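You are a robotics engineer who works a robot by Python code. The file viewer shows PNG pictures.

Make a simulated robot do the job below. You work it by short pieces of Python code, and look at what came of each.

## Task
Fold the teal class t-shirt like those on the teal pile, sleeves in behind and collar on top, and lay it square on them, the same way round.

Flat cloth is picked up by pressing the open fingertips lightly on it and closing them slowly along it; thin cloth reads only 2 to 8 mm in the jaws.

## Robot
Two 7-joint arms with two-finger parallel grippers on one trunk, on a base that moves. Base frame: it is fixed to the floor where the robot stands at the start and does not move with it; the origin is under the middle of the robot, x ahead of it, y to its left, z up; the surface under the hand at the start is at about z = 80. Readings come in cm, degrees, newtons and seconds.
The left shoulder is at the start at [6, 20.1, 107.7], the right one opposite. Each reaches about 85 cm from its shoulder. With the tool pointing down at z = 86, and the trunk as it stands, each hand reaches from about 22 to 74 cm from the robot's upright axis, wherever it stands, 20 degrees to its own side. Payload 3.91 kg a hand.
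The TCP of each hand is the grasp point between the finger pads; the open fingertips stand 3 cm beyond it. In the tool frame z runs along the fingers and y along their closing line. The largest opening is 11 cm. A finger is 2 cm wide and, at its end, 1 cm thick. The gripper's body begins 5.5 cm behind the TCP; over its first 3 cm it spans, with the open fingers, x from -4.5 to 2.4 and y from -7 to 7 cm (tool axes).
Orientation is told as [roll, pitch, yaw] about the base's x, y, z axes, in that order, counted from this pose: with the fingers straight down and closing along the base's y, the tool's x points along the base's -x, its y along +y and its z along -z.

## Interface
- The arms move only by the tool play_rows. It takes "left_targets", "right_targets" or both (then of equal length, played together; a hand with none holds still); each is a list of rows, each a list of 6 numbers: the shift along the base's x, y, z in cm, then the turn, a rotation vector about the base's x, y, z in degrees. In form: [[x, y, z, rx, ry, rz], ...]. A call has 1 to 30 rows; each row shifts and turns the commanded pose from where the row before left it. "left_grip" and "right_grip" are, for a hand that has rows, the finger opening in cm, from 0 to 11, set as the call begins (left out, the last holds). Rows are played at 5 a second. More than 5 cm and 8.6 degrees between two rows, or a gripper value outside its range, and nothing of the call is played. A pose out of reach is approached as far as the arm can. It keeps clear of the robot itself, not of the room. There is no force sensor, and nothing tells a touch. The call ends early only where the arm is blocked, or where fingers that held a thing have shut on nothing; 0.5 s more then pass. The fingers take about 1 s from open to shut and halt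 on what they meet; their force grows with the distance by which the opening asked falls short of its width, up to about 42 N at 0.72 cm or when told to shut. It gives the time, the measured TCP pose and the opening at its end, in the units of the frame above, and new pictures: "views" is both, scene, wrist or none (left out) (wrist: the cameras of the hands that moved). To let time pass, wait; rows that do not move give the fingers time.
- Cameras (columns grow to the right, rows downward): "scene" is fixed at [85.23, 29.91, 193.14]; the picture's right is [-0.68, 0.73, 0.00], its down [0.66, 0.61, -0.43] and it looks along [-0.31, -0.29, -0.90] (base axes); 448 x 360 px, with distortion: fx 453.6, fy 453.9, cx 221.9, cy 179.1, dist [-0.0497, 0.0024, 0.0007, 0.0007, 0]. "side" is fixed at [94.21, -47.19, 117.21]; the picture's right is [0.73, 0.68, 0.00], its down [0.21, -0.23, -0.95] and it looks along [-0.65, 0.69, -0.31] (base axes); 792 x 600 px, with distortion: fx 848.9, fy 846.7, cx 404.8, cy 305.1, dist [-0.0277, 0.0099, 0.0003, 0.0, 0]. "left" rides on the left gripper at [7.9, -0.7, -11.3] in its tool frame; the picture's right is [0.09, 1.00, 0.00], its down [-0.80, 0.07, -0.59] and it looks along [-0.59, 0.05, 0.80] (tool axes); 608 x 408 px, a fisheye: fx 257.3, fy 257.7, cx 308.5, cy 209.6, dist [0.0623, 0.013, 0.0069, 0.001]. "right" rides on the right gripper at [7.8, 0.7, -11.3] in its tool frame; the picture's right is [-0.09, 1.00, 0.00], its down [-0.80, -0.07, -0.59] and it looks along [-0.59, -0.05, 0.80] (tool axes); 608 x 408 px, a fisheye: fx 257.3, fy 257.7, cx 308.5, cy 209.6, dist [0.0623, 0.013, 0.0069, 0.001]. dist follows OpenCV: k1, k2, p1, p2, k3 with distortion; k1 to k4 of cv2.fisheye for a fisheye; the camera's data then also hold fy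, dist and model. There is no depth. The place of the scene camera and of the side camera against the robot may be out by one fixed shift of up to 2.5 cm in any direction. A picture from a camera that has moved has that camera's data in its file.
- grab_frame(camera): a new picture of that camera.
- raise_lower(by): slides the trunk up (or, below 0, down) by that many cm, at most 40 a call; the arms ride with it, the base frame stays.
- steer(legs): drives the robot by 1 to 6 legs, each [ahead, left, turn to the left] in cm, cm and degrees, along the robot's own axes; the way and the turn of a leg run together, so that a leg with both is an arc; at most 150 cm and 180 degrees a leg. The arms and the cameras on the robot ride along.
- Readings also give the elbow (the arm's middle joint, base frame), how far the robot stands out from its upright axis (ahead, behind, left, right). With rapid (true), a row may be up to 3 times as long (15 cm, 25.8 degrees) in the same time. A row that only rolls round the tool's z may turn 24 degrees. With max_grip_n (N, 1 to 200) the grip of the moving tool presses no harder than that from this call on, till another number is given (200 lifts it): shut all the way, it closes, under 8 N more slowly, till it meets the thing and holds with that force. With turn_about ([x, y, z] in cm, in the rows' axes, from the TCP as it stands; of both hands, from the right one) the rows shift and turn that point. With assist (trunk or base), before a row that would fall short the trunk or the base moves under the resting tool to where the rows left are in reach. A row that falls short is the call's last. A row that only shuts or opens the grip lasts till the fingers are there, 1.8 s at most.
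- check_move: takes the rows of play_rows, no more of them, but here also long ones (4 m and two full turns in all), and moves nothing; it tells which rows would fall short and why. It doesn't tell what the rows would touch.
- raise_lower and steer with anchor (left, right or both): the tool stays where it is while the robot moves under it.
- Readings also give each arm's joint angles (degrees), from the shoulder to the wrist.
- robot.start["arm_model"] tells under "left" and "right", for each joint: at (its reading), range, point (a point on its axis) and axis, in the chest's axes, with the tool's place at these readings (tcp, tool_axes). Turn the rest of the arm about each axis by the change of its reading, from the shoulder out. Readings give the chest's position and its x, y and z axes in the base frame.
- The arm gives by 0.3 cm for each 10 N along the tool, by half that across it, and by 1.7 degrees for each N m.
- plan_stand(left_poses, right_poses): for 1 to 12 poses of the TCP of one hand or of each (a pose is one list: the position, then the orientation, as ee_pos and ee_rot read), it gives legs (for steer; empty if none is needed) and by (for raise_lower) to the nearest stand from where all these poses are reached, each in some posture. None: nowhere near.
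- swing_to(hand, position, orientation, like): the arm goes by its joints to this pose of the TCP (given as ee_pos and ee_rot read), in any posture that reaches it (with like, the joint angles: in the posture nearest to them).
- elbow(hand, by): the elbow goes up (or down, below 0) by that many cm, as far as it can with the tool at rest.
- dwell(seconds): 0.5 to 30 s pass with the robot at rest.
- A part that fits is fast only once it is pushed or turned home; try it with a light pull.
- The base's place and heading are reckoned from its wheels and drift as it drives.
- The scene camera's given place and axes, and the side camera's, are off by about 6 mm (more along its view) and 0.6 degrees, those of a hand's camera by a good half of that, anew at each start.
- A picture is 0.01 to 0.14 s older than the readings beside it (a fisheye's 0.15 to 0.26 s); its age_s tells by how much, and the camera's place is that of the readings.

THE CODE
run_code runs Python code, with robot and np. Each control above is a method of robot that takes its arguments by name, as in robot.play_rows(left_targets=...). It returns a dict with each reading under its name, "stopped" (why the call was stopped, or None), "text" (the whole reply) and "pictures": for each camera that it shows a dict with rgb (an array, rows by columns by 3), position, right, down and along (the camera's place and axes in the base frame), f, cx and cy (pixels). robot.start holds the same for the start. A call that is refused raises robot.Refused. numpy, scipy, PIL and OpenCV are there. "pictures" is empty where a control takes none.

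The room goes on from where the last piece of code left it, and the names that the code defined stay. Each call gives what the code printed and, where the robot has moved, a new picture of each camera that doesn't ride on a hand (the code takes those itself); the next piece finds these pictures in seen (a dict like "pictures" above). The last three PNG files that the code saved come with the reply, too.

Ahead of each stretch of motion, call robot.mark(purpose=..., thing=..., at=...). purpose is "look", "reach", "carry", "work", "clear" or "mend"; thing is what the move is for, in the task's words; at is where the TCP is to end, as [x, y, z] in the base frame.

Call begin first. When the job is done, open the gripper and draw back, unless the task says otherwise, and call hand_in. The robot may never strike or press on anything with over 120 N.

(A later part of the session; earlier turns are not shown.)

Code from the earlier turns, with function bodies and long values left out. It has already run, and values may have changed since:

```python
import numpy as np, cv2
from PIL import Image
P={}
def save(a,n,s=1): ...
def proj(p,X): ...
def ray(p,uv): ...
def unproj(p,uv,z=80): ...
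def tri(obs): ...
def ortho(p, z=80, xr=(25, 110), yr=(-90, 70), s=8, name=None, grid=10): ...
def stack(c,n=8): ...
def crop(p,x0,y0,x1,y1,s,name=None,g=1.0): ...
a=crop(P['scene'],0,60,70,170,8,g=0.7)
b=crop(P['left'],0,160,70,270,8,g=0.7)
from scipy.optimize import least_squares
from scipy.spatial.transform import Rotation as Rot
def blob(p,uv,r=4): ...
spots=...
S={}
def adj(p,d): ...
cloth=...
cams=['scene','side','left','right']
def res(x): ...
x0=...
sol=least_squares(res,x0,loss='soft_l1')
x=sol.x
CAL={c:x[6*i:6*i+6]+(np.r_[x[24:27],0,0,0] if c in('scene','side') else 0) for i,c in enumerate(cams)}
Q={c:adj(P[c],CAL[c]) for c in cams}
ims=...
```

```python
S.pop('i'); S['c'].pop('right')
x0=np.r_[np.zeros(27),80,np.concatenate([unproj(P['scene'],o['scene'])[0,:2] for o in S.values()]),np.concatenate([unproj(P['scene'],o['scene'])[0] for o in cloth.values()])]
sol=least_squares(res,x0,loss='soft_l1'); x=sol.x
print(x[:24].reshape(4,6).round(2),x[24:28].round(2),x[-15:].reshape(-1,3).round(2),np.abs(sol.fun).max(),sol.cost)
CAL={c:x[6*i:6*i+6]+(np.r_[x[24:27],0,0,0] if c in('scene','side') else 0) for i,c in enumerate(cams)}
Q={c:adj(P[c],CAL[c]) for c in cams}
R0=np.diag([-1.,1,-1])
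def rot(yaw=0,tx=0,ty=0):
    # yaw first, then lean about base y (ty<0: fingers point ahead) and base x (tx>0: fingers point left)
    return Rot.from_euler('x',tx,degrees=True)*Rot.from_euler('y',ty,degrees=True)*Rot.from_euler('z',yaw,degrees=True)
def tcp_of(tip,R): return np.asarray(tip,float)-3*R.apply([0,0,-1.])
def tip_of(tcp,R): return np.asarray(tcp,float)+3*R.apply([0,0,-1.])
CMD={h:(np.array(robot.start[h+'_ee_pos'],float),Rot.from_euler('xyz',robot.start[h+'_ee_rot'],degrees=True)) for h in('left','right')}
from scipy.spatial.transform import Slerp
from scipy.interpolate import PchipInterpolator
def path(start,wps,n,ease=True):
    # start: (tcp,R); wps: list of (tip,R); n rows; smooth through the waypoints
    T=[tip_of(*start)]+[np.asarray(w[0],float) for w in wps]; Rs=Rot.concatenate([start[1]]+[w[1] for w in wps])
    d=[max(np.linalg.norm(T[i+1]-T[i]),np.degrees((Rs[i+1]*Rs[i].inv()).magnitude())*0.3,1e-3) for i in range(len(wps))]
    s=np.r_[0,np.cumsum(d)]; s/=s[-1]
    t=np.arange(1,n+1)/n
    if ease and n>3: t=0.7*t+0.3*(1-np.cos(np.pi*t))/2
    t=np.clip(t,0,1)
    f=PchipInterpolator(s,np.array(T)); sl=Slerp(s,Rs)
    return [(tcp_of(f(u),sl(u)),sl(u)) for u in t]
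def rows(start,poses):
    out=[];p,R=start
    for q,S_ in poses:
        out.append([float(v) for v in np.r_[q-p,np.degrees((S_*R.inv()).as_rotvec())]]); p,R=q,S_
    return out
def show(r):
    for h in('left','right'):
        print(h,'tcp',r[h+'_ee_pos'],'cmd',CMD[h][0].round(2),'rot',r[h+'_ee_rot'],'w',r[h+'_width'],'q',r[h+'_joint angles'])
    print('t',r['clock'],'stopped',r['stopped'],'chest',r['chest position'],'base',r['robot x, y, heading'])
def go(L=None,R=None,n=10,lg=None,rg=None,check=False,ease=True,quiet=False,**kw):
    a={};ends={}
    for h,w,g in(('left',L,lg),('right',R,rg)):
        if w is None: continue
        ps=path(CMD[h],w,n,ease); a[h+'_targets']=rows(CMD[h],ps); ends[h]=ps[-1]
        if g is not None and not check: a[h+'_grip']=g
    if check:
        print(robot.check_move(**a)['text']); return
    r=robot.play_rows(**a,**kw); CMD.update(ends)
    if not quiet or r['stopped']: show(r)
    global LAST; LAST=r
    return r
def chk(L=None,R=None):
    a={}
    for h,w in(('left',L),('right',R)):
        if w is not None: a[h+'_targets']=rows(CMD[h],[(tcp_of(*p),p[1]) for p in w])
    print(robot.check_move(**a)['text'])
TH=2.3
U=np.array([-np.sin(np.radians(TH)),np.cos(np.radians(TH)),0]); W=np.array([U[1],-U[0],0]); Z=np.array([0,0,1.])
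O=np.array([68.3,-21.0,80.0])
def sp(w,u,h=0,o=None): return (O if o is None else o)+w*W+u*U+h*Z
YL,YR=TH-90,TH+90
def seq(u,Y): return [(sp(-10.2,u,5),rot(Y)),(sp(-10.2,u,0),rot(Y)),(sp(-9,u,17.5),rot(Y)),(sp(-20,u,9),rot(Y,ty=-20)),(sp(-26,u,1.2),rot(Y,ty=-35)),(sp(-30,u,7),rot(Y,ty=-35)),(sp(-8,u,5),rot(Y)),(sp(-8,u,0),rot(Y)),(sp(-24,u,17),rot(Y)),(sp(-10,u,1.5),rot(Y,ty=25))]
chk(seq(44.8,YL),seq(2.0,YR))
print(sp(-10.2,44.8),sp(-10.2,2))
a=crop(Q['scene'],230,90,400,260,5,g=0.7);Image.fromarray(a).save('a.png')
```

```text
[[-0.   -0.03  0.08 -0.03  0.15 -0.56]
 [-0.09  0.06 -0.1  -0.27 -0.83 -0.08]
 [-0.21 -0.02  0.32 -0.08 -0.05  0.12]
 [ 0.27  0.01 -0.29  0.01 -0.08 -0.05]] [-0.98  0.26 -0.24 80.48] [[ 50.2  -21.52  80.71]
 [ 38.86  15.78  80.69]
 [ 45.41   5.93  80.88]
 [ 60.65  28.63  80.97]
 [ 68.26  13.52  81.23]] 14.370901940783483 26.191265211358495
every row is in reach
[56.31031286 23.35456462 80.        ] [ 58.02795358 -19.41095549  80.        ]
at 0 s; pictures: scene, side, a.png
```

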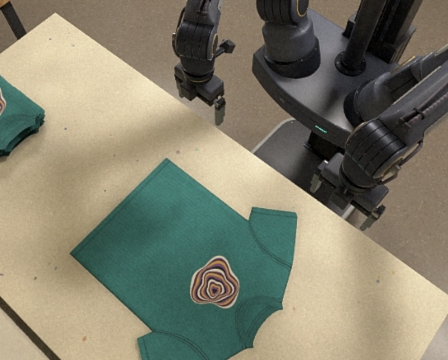

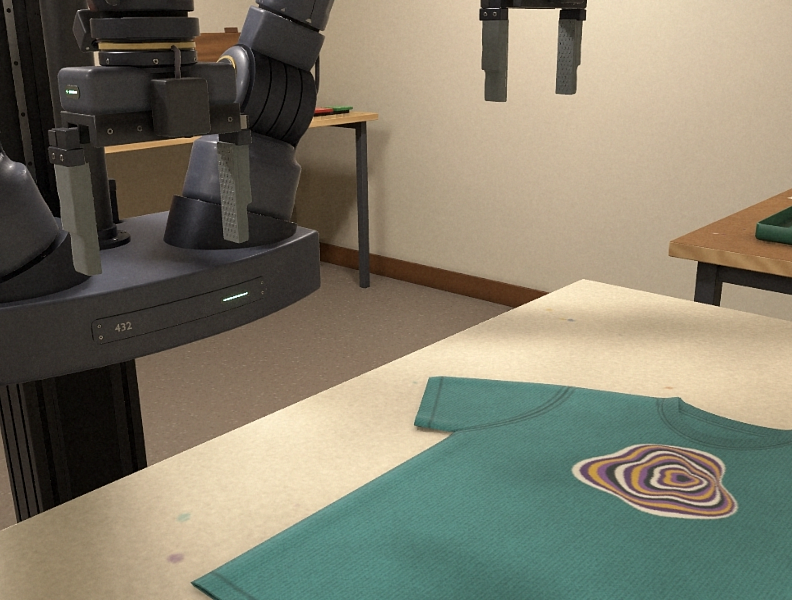

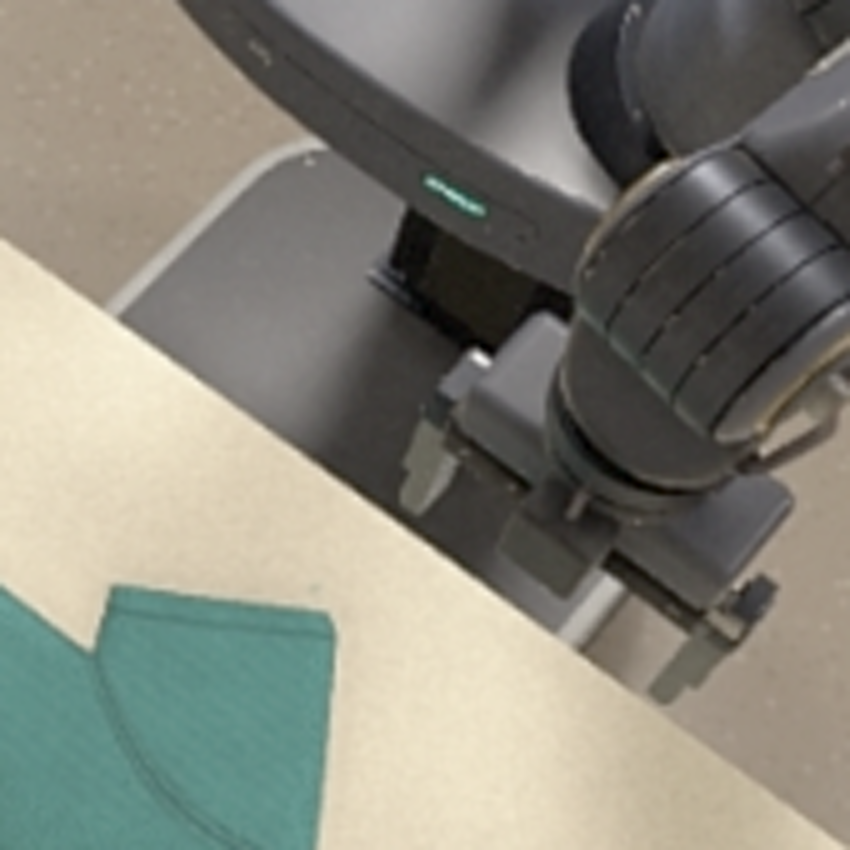

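```python
gL,gR=sp(-10.2,44.8),sp(-10.2,2.0)
robot.mark(purpose='reach',thing='teal t-shirt, near fold line at shoulder and hem',at=list(map(float,gL+3.2*Z)))
r=go(L=[(gL+[-1,0,9],rot(YL+10)),(gL+3*Z,rot(YL))],R=[(gR+[-1.5,0,8],rot(YR-10)),(gR+3*Z,rot(YR))],n=14,lg=5,rg=5)
def hcal(h,p,Rt):
    # carry the hand camera's small correction along with the tool
    d=CAL[h]; return adj(p,np.r_[Rt.apply(d[:3]),Rt.apply(d[3:])])
def snap(n=2):
    o={}
    for c in cams:
        p=stack(c,n); o[c]=adj(p,CAL[c]) if c in('scene','side') else p
    return o
A1=snap()
Image.fromarray(np.vstack([cv2.resize(A1[c]['rgb'],None,fx=1.6,fy=1.6,interpolation=cv2.INTER_CUBIC) for c in('left','right')])).save('a.png')
Image.fromarray(np.hstack([ortho(A1['left'],z=80.8,xr=(38,75),yr=(8,38),s=20,grid=5),ortho(A1['right'],z=80.6,xr=(38,75),yr=(-35,-5),s=20,grid=5)])).save('b.png')
```

```text
left tcp [56.23, 23.32, 86.1] cmd [56.31 23.35 86.  ] rot [0.1, 0.0, -87.8] w 5.04 q [9.4, 52.3, 9.1, 79.4, -35.2, 52.6, -68.9]
right tcp [57.91, -19.46, 86.12] cmd [ 58.03 -19.41  86.  ] rot [0.3, -0.2, 92.1] w 4.97 q [8.3, 56.6, 14.8, 74.5, -39.5, 57.0, -67.9]
t 4.0 stopped None chest [0.3, 0.01, 107.72] base [-0.33, -0.02, -0.3]
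at 4 s; pictures: scene, side, a.png, b.png
```

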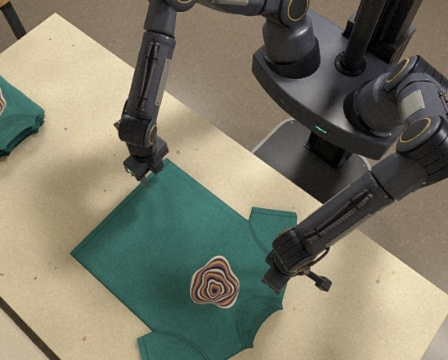

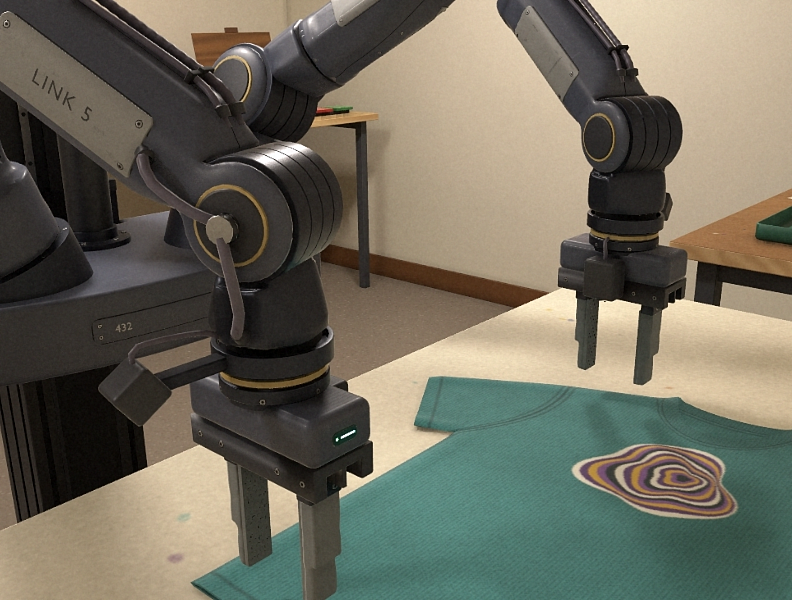

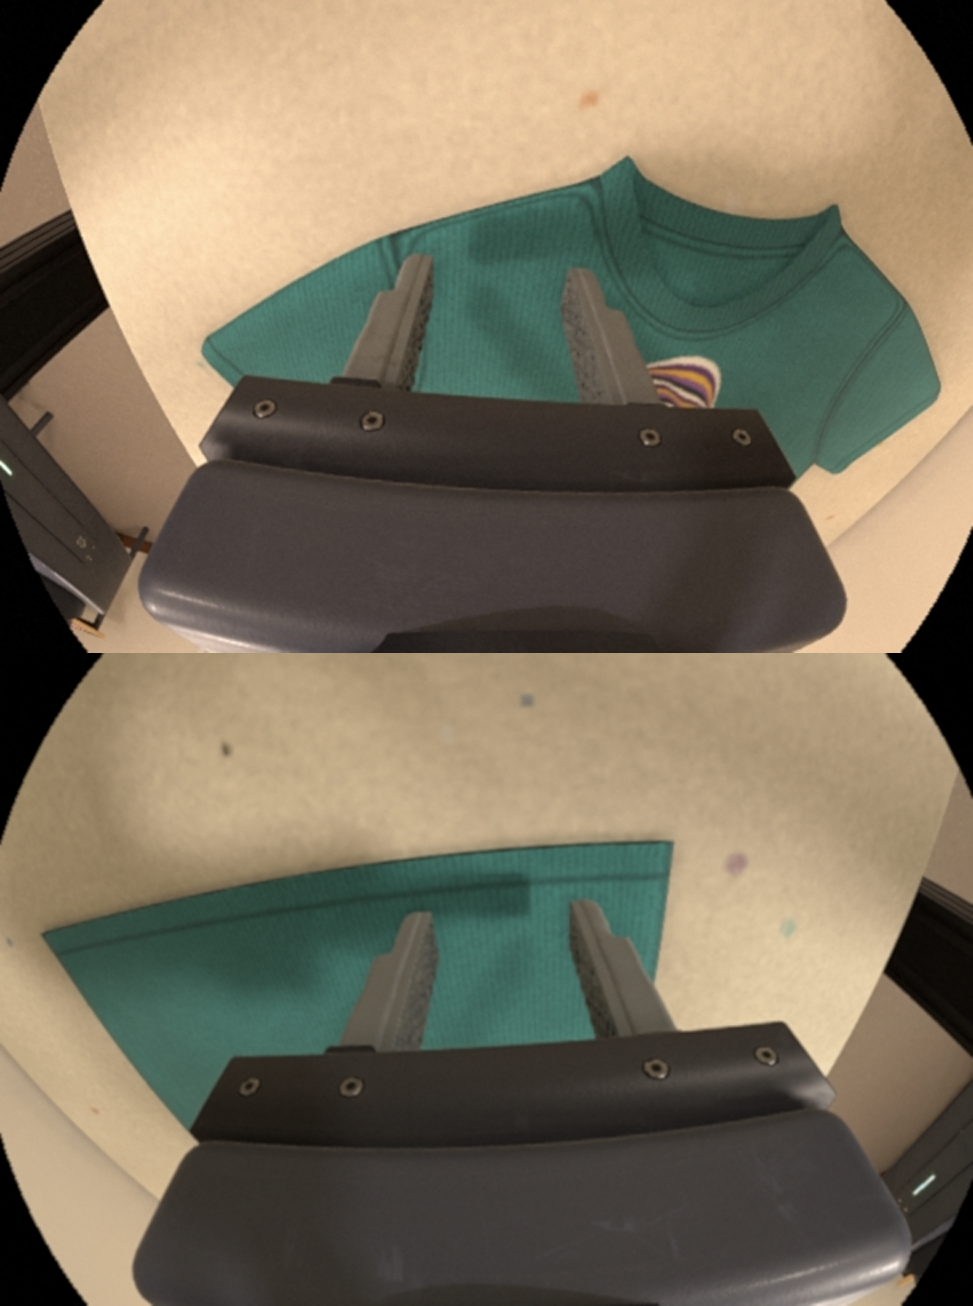

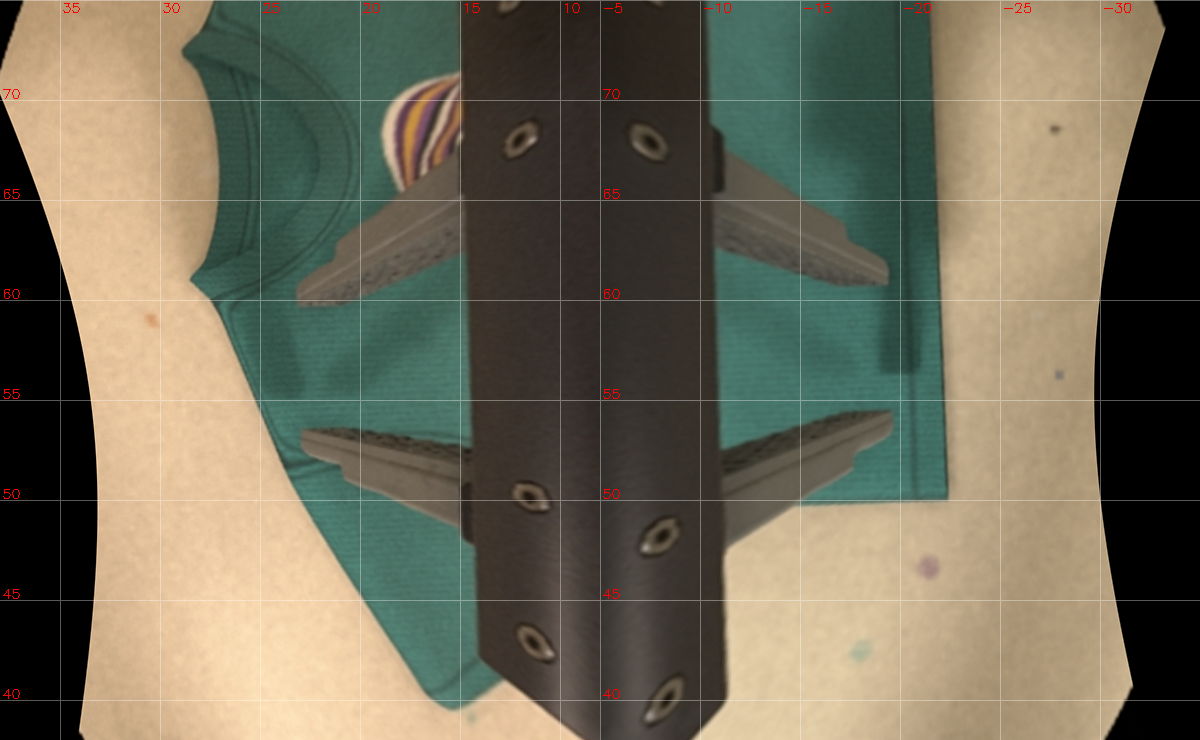

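```python
RT0={h:Rot.from_euler('xyz',robot.start[h+'_ee_rot'],degrees=True) for h in('left','right')}
RT1={h:Rot.from_euler('xyz',LAST[h+'_ee_rot'],degrees=True) for h in('left','right')}
S['j']={'scene':blob(P['scene'],(104.6,190.2),3)}
S['k']={'scene':blob(P['scene'],np.round(proj(Q['scene'],[56.3,-27.2,80.3])),2),'right':blob(P['right'],(248,200.5),3)}
S['a']['right1']=blob(A1['right'],(460,130),10); S['b']['right1']=blob(A1['right'],(492,172),8)
S['k']['right1']=blob(A1['right'],(329,29),7); S['j']['right1']=blob(A1['right'],(141,60),7)
S['e']['left1']=blob(A1['left'],(368,61),10)
cloth['hem']['right1']=(673/1.6-.5,(842-653)/1.6-.5); cloth['nk']['left1']=(629/1.6-.5,156/1.6-.5)
def res2(x):
    D={c:x[6*i:6*i+6] for i,c in enumerate(cams)}; sh=x[24:27]; zt=x[27]; r=[]
    Q={c:adj(P[c],D[c]+(np.r_[sh,0,0,0] if c in('scene','side') else 0)) for c in cams}; j=28
    for h in('left','right'): Q[h+'1']=adj(A1[h],np.r_[RT1[h].apply(D[h][:3]),RT1[h].apply(D[h][3:])])
    for k,o in S.items():
        X=np.r_[x[j:j+2],zt]; j+=2
        for c,uv in o.items(): r+=list((proj(Q[c],X)-uv)/(1.0 if c[-1]=='1' else 0.5))
    for k,o in cloth.items():
        X=x[j:j+3]; j+=3
        for c,uv in o.items(): r+=list((proj(Q[c],X)-uv)/(1.3 if c[-1]=='1' else 0.8))
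    for c in cams:
        s=1 if c in('scene','side') else 0.55
        r+=list(D[c][:3]/(0.5*s))+list(D[c][3:]/(0.4*s))
    r+=list(sh/1.5)
    return np.array(r)
x0=np.r_[np.zeros(27),80,np.concatenate([unproj(P['scene'],o['scene'])[0,:2] for o in S.values()]),np.concatenate([unproj(P['scene'],o['scene'])[0] for o in cloth.values()])]
sol=least_squares(res2,x0,loss='soft_l1'); x=sol.x
print(x[:24].reshape(4,6).round(2),x[24:28].round(2),x[-15:].reshape(-1,3).round(2),np.abs(sol.fun).max(),sol.cost)
print(np.sqrt(np.diag(np.linalg.inv(sol.jac.T@sol.jac)))[27])
CAL={c:x[6*i:6*i+6]+(np.r_[x[24:27],0,0,0] if c in('scene','side') else 0) for i,c in enumerate(cams)}
Q={c:adj(P[c],CAL[c]) for c in cams}
def snap(n=2):
    o={}
    for c in cams:
        p=stack(c,n)
        o[c]=adj(p,CAL[c]) if c in('scene','side') else hcal(c,p,Rot.from_euler('xyz',LAST[c+'_ee_rot'],degrees=True))
    return o
A1c=snap(1)
Image.fromarray(np.hstack([ortho(A1c['left'],z=80.8,xr=(38,100),yr=(3,38),s=16,grid=5),ortho(A1c['right'],z=80.6,xr=(38,100),yr=(-35,-5),s=16,grid=5)])).save('b.png')
```

```text
[[ 0.02  0.1   0.19 -0.03  0.2  -0.56]
 [-0.07 -0.1  -0.2  -0.3  -0.81 -0.05]
 [-0.07 -0.16  0.31 -0.11 -0.1   0.11]
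 [ 0.47 -0.29 -0.3  -0.   -0.02 -0.07]] [-5.300e-01 -2.000e-02 -1.200e-01  8.033e+01] [[ 50.43 -21.88  80.55]
 [ 39.04  15.59  80.53]
 [ 45.62   5.69  80.73]
 [ 60.94  28.51  80.8 ]
 [ 68.58  13.31  81.07]] 14.559824074199355 28.368577576890623
0.37540231499880433
at 4 s; pictures: b.png
```

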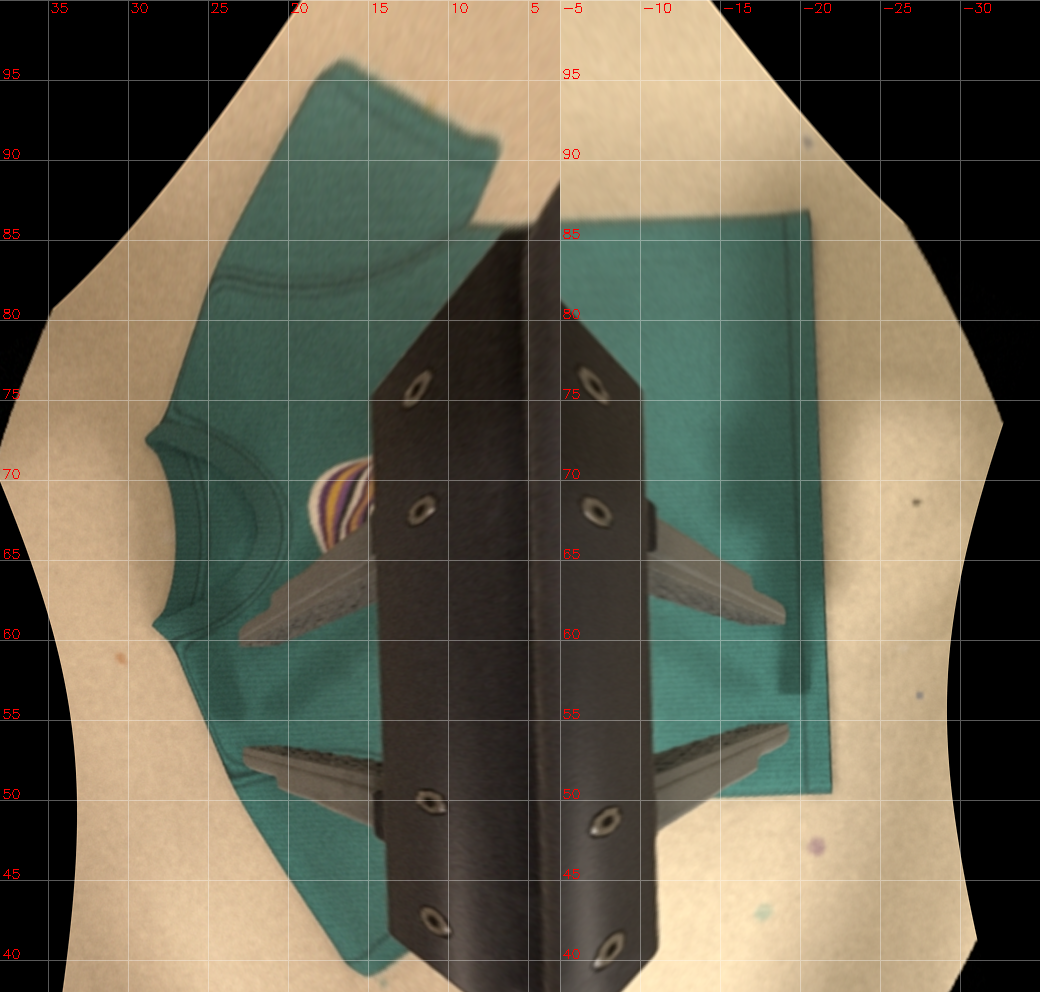

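```python
O=np.array([68.55,-21.3,80.0])
gL,gR=sp(-10.2,44.8),sp(-10.2,1.9)
r=go(L=[(gL+0.0*Z,rot(YL))],R=[(gR+0.0*Z,rot(YR))],n=5)
def wrists(A,name='a.png',s=1.6,g=0.8):
    Image.fromarray(np.vstack([crop(A[c],60,0,560,300,2.2,g=g) for c in('left','right')])).save(name)
A=snap(1); wrists(A)
```

```text
left tcp [56.44, 23.05, 83.3] cmd [56.56 23.05 83.  ] rot [0.1, 0.0, -87.8] w 5.04 q [9.6, 56.0, 8.2, 78.4, -36.1, 49.9, -68.2]
right tcp [58.12, -19.81, 83.32] cmd [ 58.28 -19.81  83.  ] rot [0.2, -0.2, 92.1] w 4.97 q [9.1, 59.9, 13.8, 73.4, -40.3, 54.4, -68.1]
t 5.4 stopped None chest [0.21, 0.01, 107.75] base [-0.33, -0.02, -0.3]
at 5 s; pictures: scene, side, a.png
```

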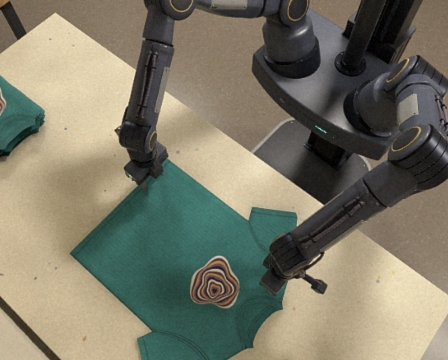

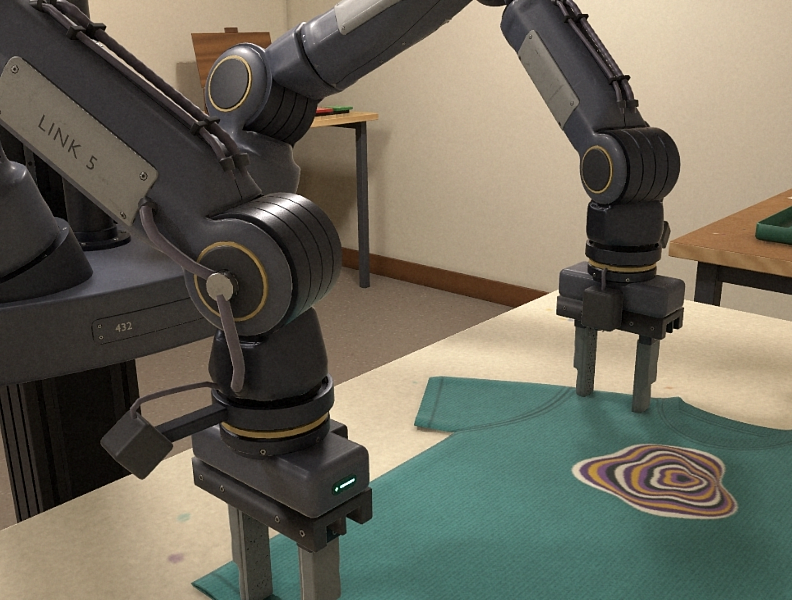

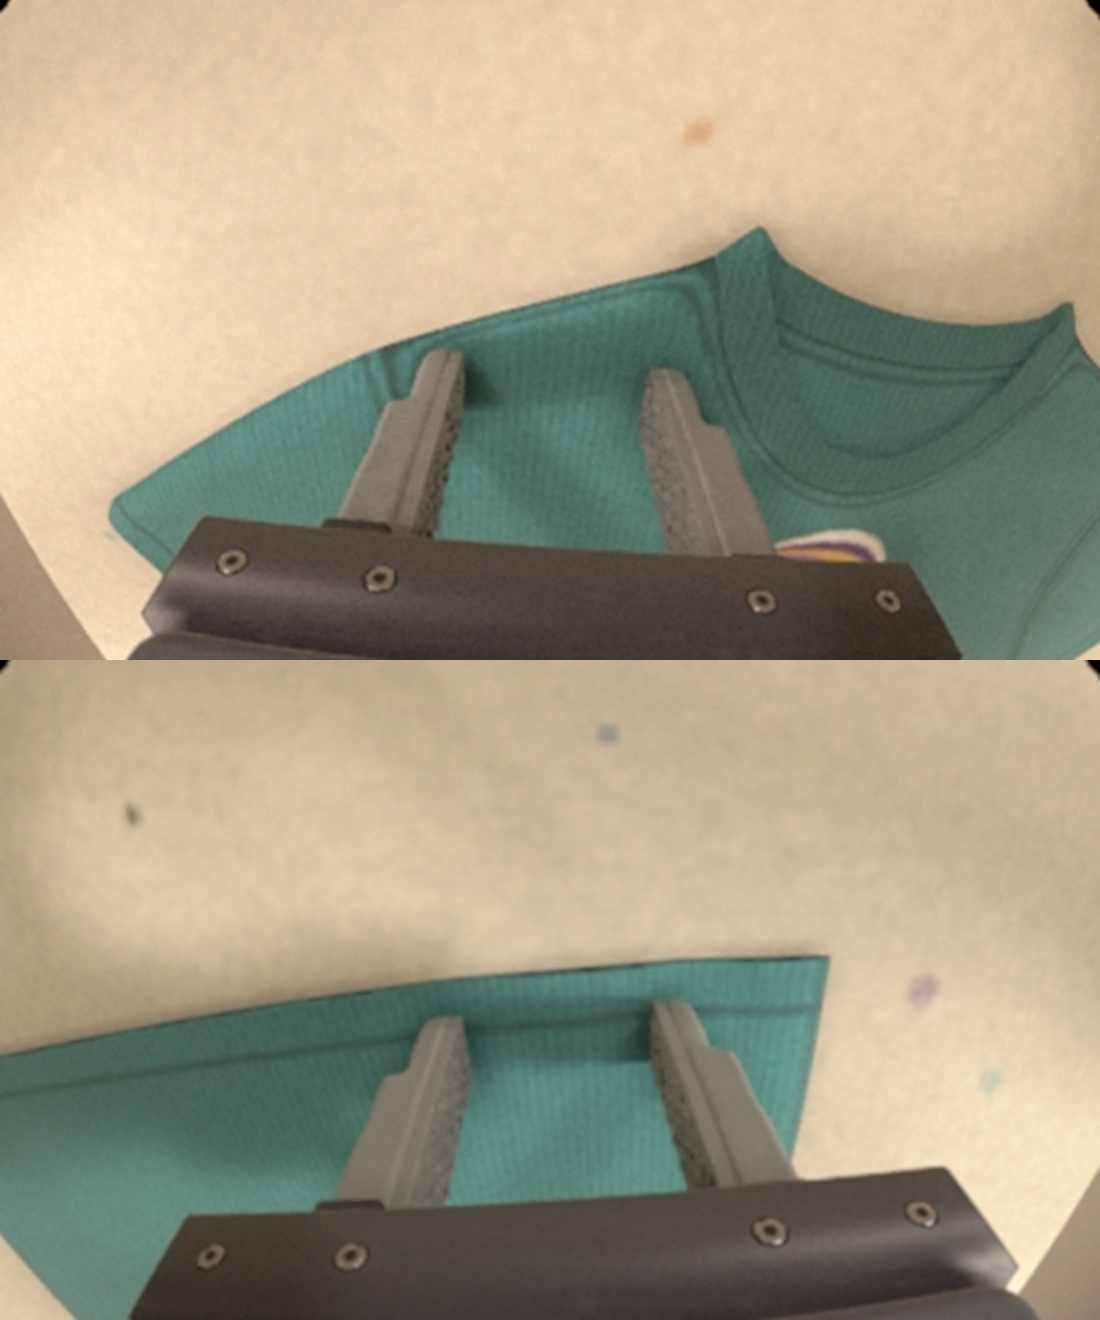

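```python
robot.mark(purpose='work',thing='teal t-shirt, pinch the near fold line',at=list(map(float,gL+3*Z)))
z0=[[0,0,0,0,0,0]]
r=robot.play_rows(left_targets=z0,right_targets=z0,left_grip=0,right_grip=0,max_grip_n=7); LAST=r; show(r)
A=snap(1); wrists(A)
```

```text
left tcp [56.53, 23.02, 83.31] cmd [56.56 23.05 83.  ] rot [0.2, -0.2, -87.6] w 0.38 q [9.6, 55.9, 8.3, 78.3, -35.9, 49.8, -68.2]
right tcp [58.19, -19.81, 83.32] cmd [ 58.28 -19.81  83.  ] rot [0.0, 0.2, 92.2] w 0.42 q [8.8, 59.8, 13.5, 73.5, -40.6, 54.2, -67.8]
t 8.9 stopped None chest [0.23, 0.01, 107.72] base [-0.33, -0.02, -0.3]
at 9 s; pictures: scene, side, a.png
```

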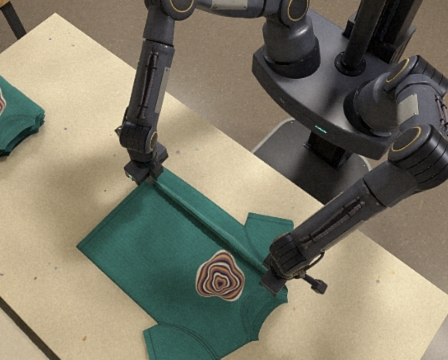

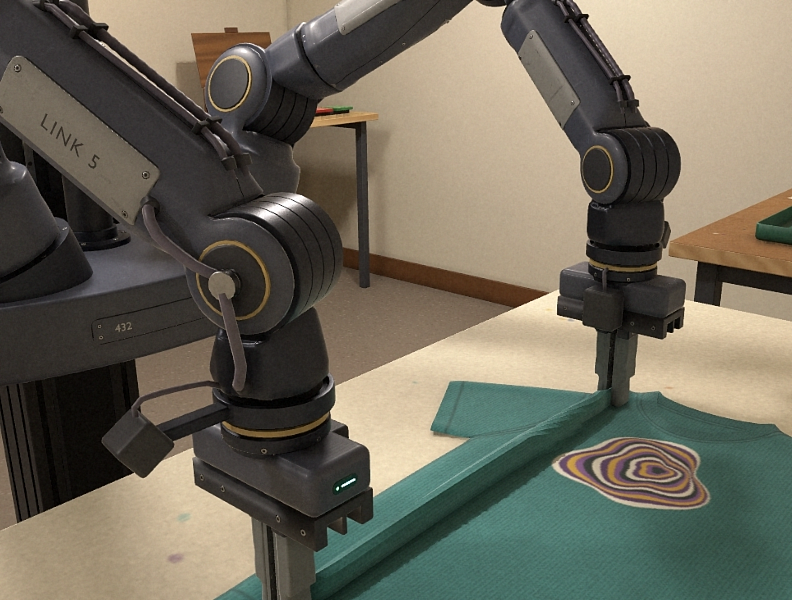

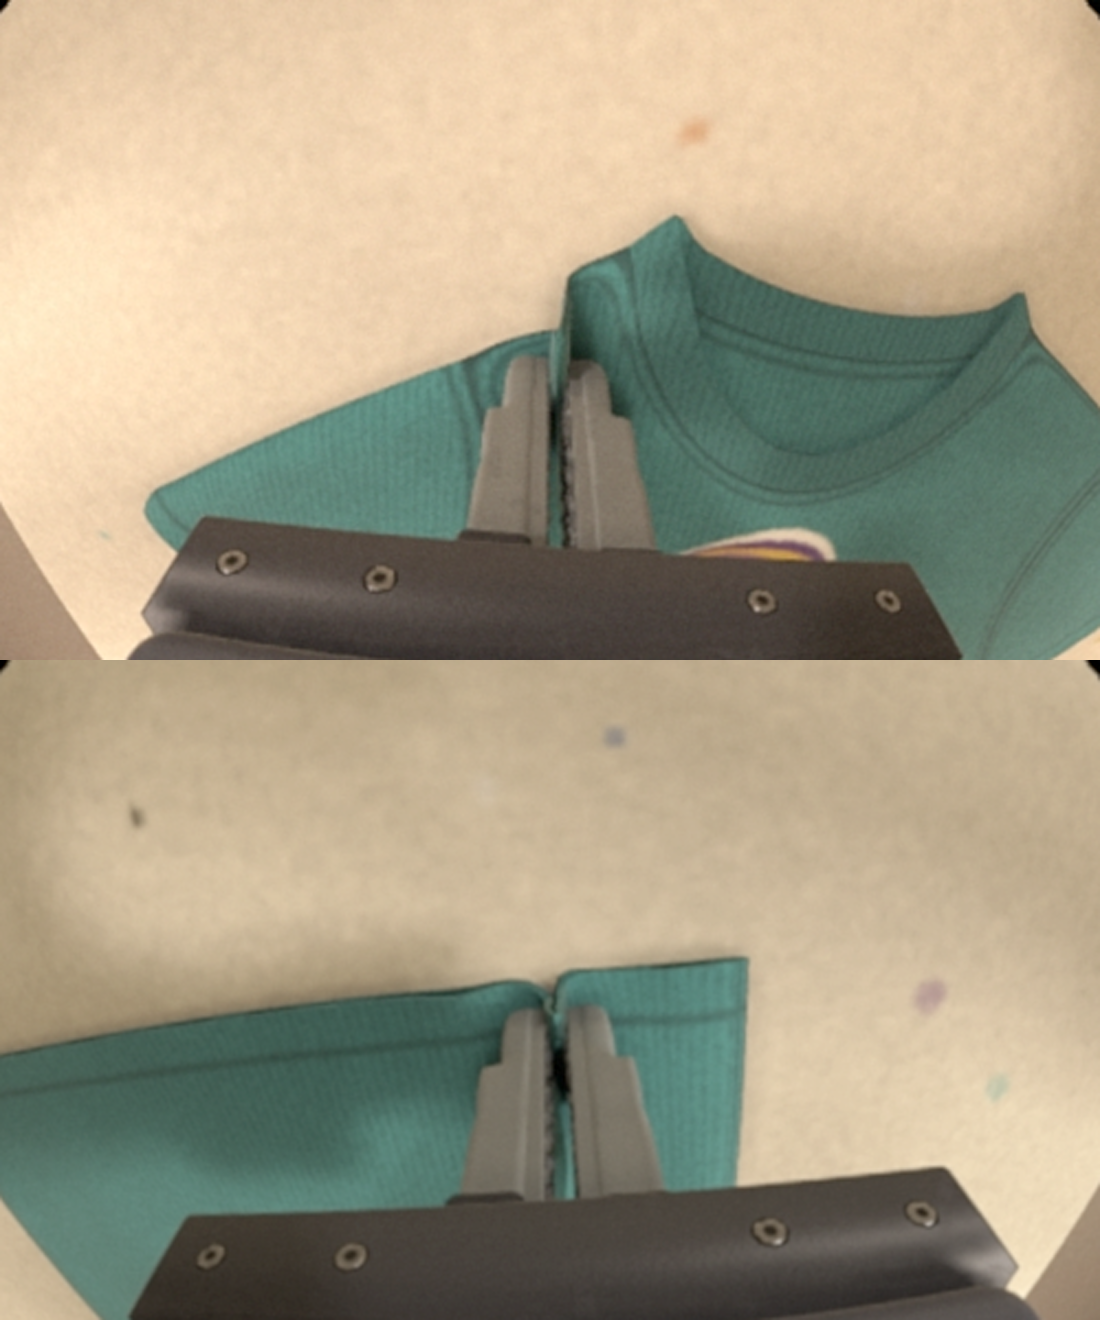

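```python
robot.mark(purpose='work',thing='teal t-shirt, fold the near side and sleeve in behind',at=list(map(float,sp(-26,44.8,4))))
r=go(L=[(sp(-9.5,44.9,17.5),rot(YL))],R=[(sp(-9.5,1.7,17.5),rot(YR))],n=10,lg=0,rg=0,max_grip_n=25)
A=snap(1); wrists(A)
```

```text
left tcp [57.13, 23.08, 100.62] cmd [ 57.26  23.18 100.5 ] rot [0.2, -0.2, -87.6] w 0.39 q [5.4, 41.0, 12.8, 72.0, -29.8, 71.5, -72.6]
right tcp [58.85, -20.01, 100.62] cmd [ 58.99 -19.98 100.5 ] rot [0.0, 0.1, 92.1] w 0.42 q [5.4, 45.9, 19.9, 66.8, -35.3, 75.5, -72.0]
t 11.7 stopped None chest [0.28, 0.01, 107.74] base [-0.33, -0.02, -0.3]
at 13 s; pictures: scene, side, a.png
```

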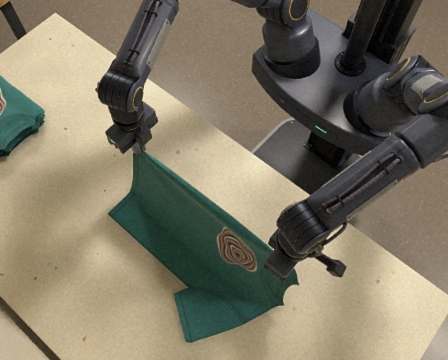

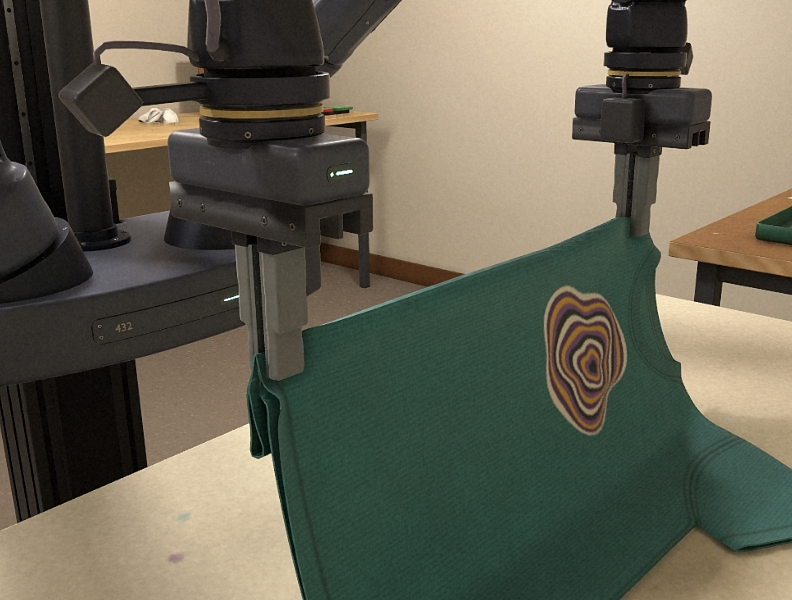

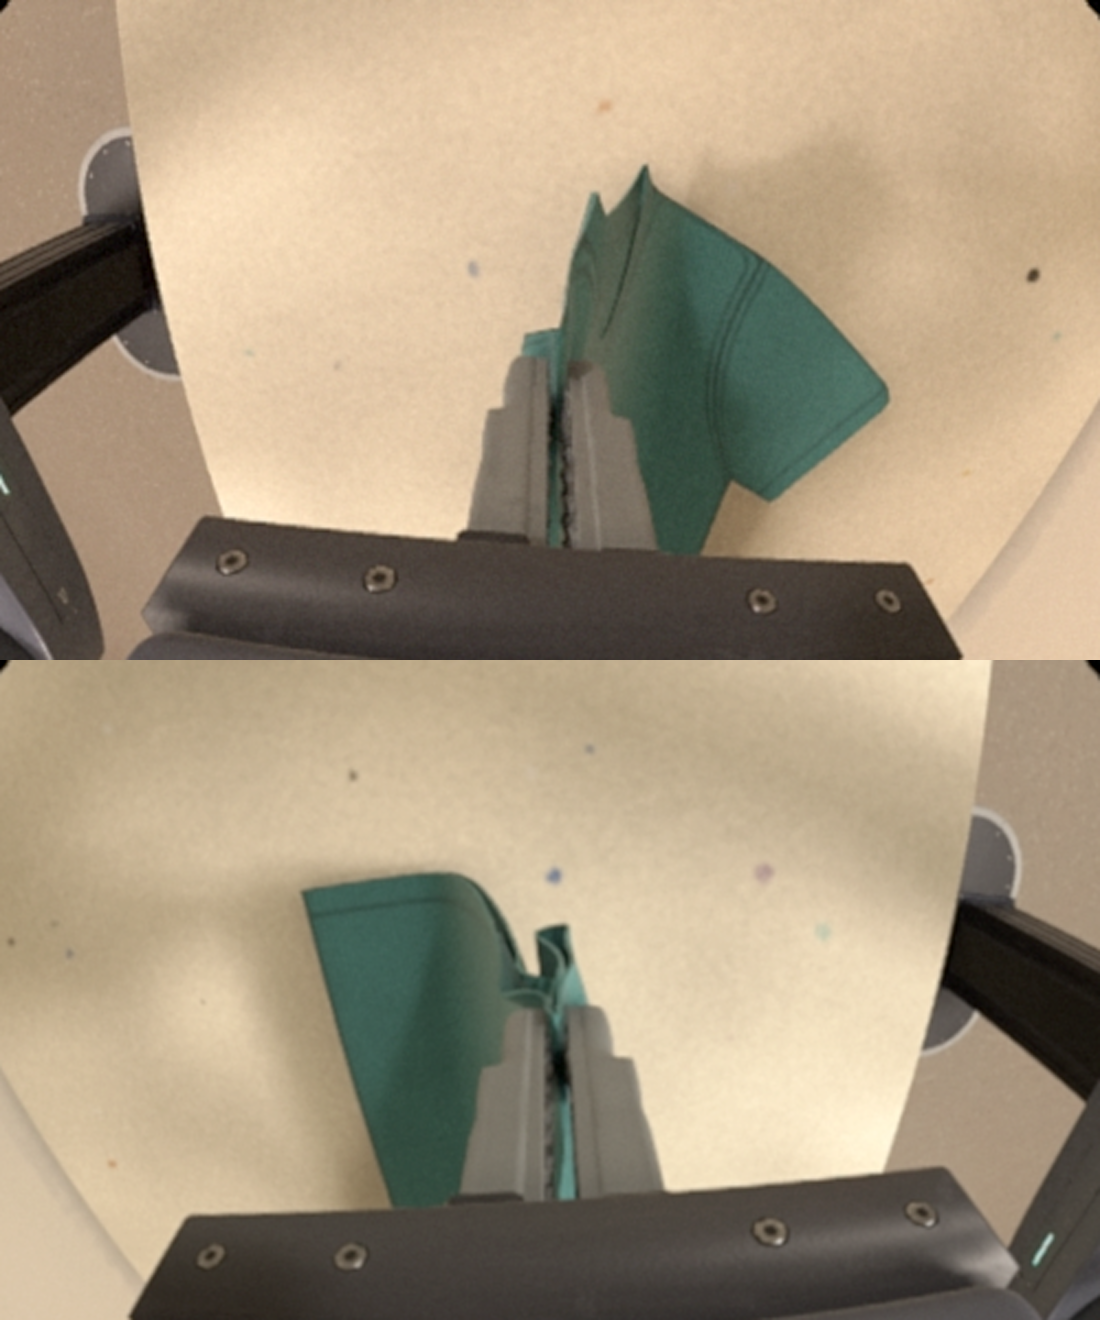

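```python
def lay1(u,Y): return [(sp(w,u,h),rot(Y,ty=t)) for w,h,t in[(-13,16,-5),(-17.5,11.8,-15),(-22,7,-26),(-25.3,3.3,-33),(-27.5,1.7,-35)]]
go(L=lay1(44.9,YL),R=lay1(1.7,YR),n=16,check=True)
r=go(L=lay1(44.9,YL),R=lay1(1.7,YR),n=16)
A=snap(1); wrists(A)
```

```text
every row is in reach
left tcp [37.41, 22.34, 84.27] cmd [37.55 22.46 84.16] rot [34.7, -1.2, -88.1] w 0.38 q [25.0, 41.3, 13.5, 143.1, -159.9, 45.4, 48.4]
right tcp [39.04, -20.74, 84.27] cmd [ 39.28 -20.7   84.16] rot [-34.8, 1.0, 92.1] w 0.42 q [20.9, 42.7, 14.1, 140.4, -155.5, 44.6, 43.3]
t 16.8 stopped None chest [0.18, 0.0, 107.7] base [-0.33, -0.02, -0.3]
at 17 s; pictures: scene, side, a.png
```

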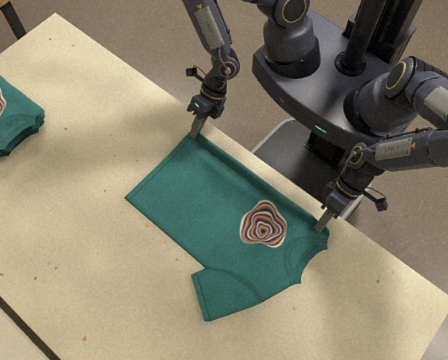

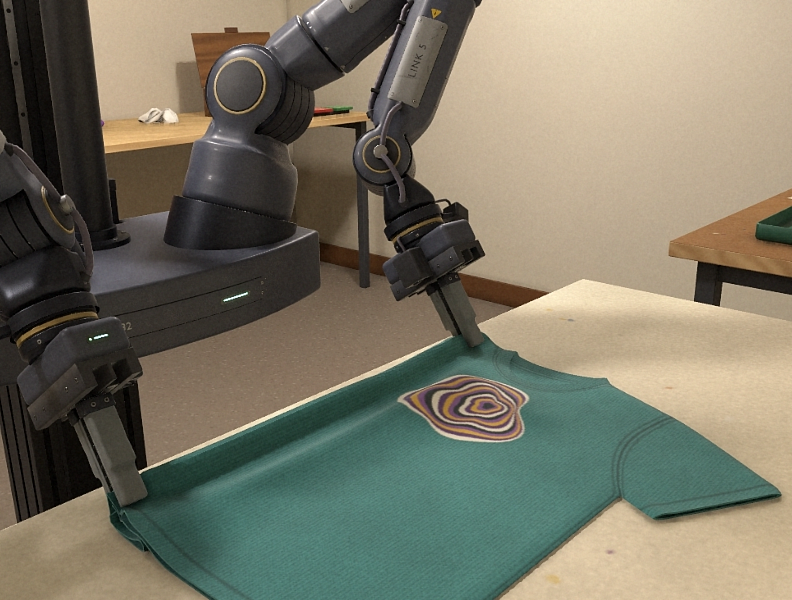

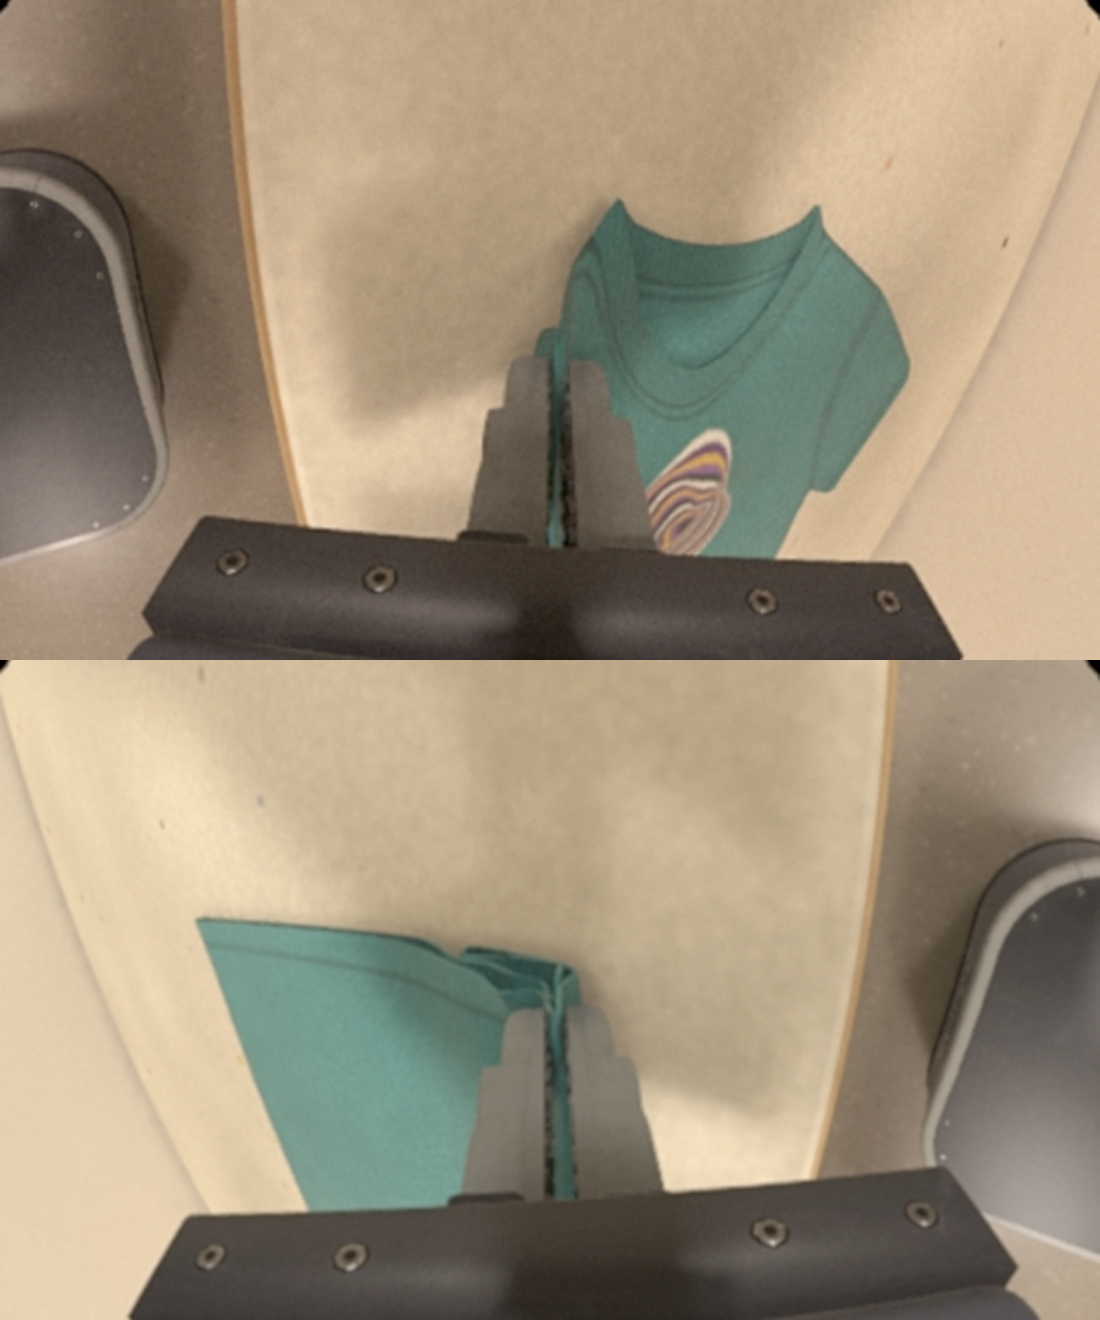

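```python
robot.mark(purpose='clear',thing='teal t-shirt, near fold',at=list(map(float,sp(-33,44.9,9))))
r=robot.play_rows(left_targets=z0,right_targets=z0,left_grip=2.4,right_grip=2.4); LAST=r
def back1(u,Y): return [(sp(-30,u,2.6),rot(Y,ty=-35)),(sp(-31.8,u,4.8),rot(Y,ty=-32)),(sp(-31.5,u,8),rot(Y,ty=-25))]
r=go(L=back1(44.9,YL),R=back1(1.7,YR),n=6)
B=snap(3)
Image.fromarray(np.vstack([crop(B[c],0,0,608,408,1.7,g=0.7) for c in('left','right')])).save('a.png')
ortho(B['scene'],z=80.9,xr=(28,85),yr=(-30,40),s=14,grid=5,name='b.png')
```

```text
left tcp [33.83, 22.2, 90.78] cmd [34.01 22.3  90.72] rot [24.9, -0.9, -87.9] w 2.39 q [8.2, 17.6, 4.6, 145.8, -121.2, 20.7, 22.1]
right tcp [35.54, -20.92, 90.84] cmd [ 35.74 -20.87  90.72] rot [-24.9, 0.8, 92.4] w 2.41 q [4.7, 20.0, 4.5, 142.8, -115.6, 21.2, 14.9]
t 20.4 stopped None chest [0.13, 0.0, 107.69] base [-0.33, -0.02, -0.3]
at 20 s; pictures: scene, side, a.png, b.png
```

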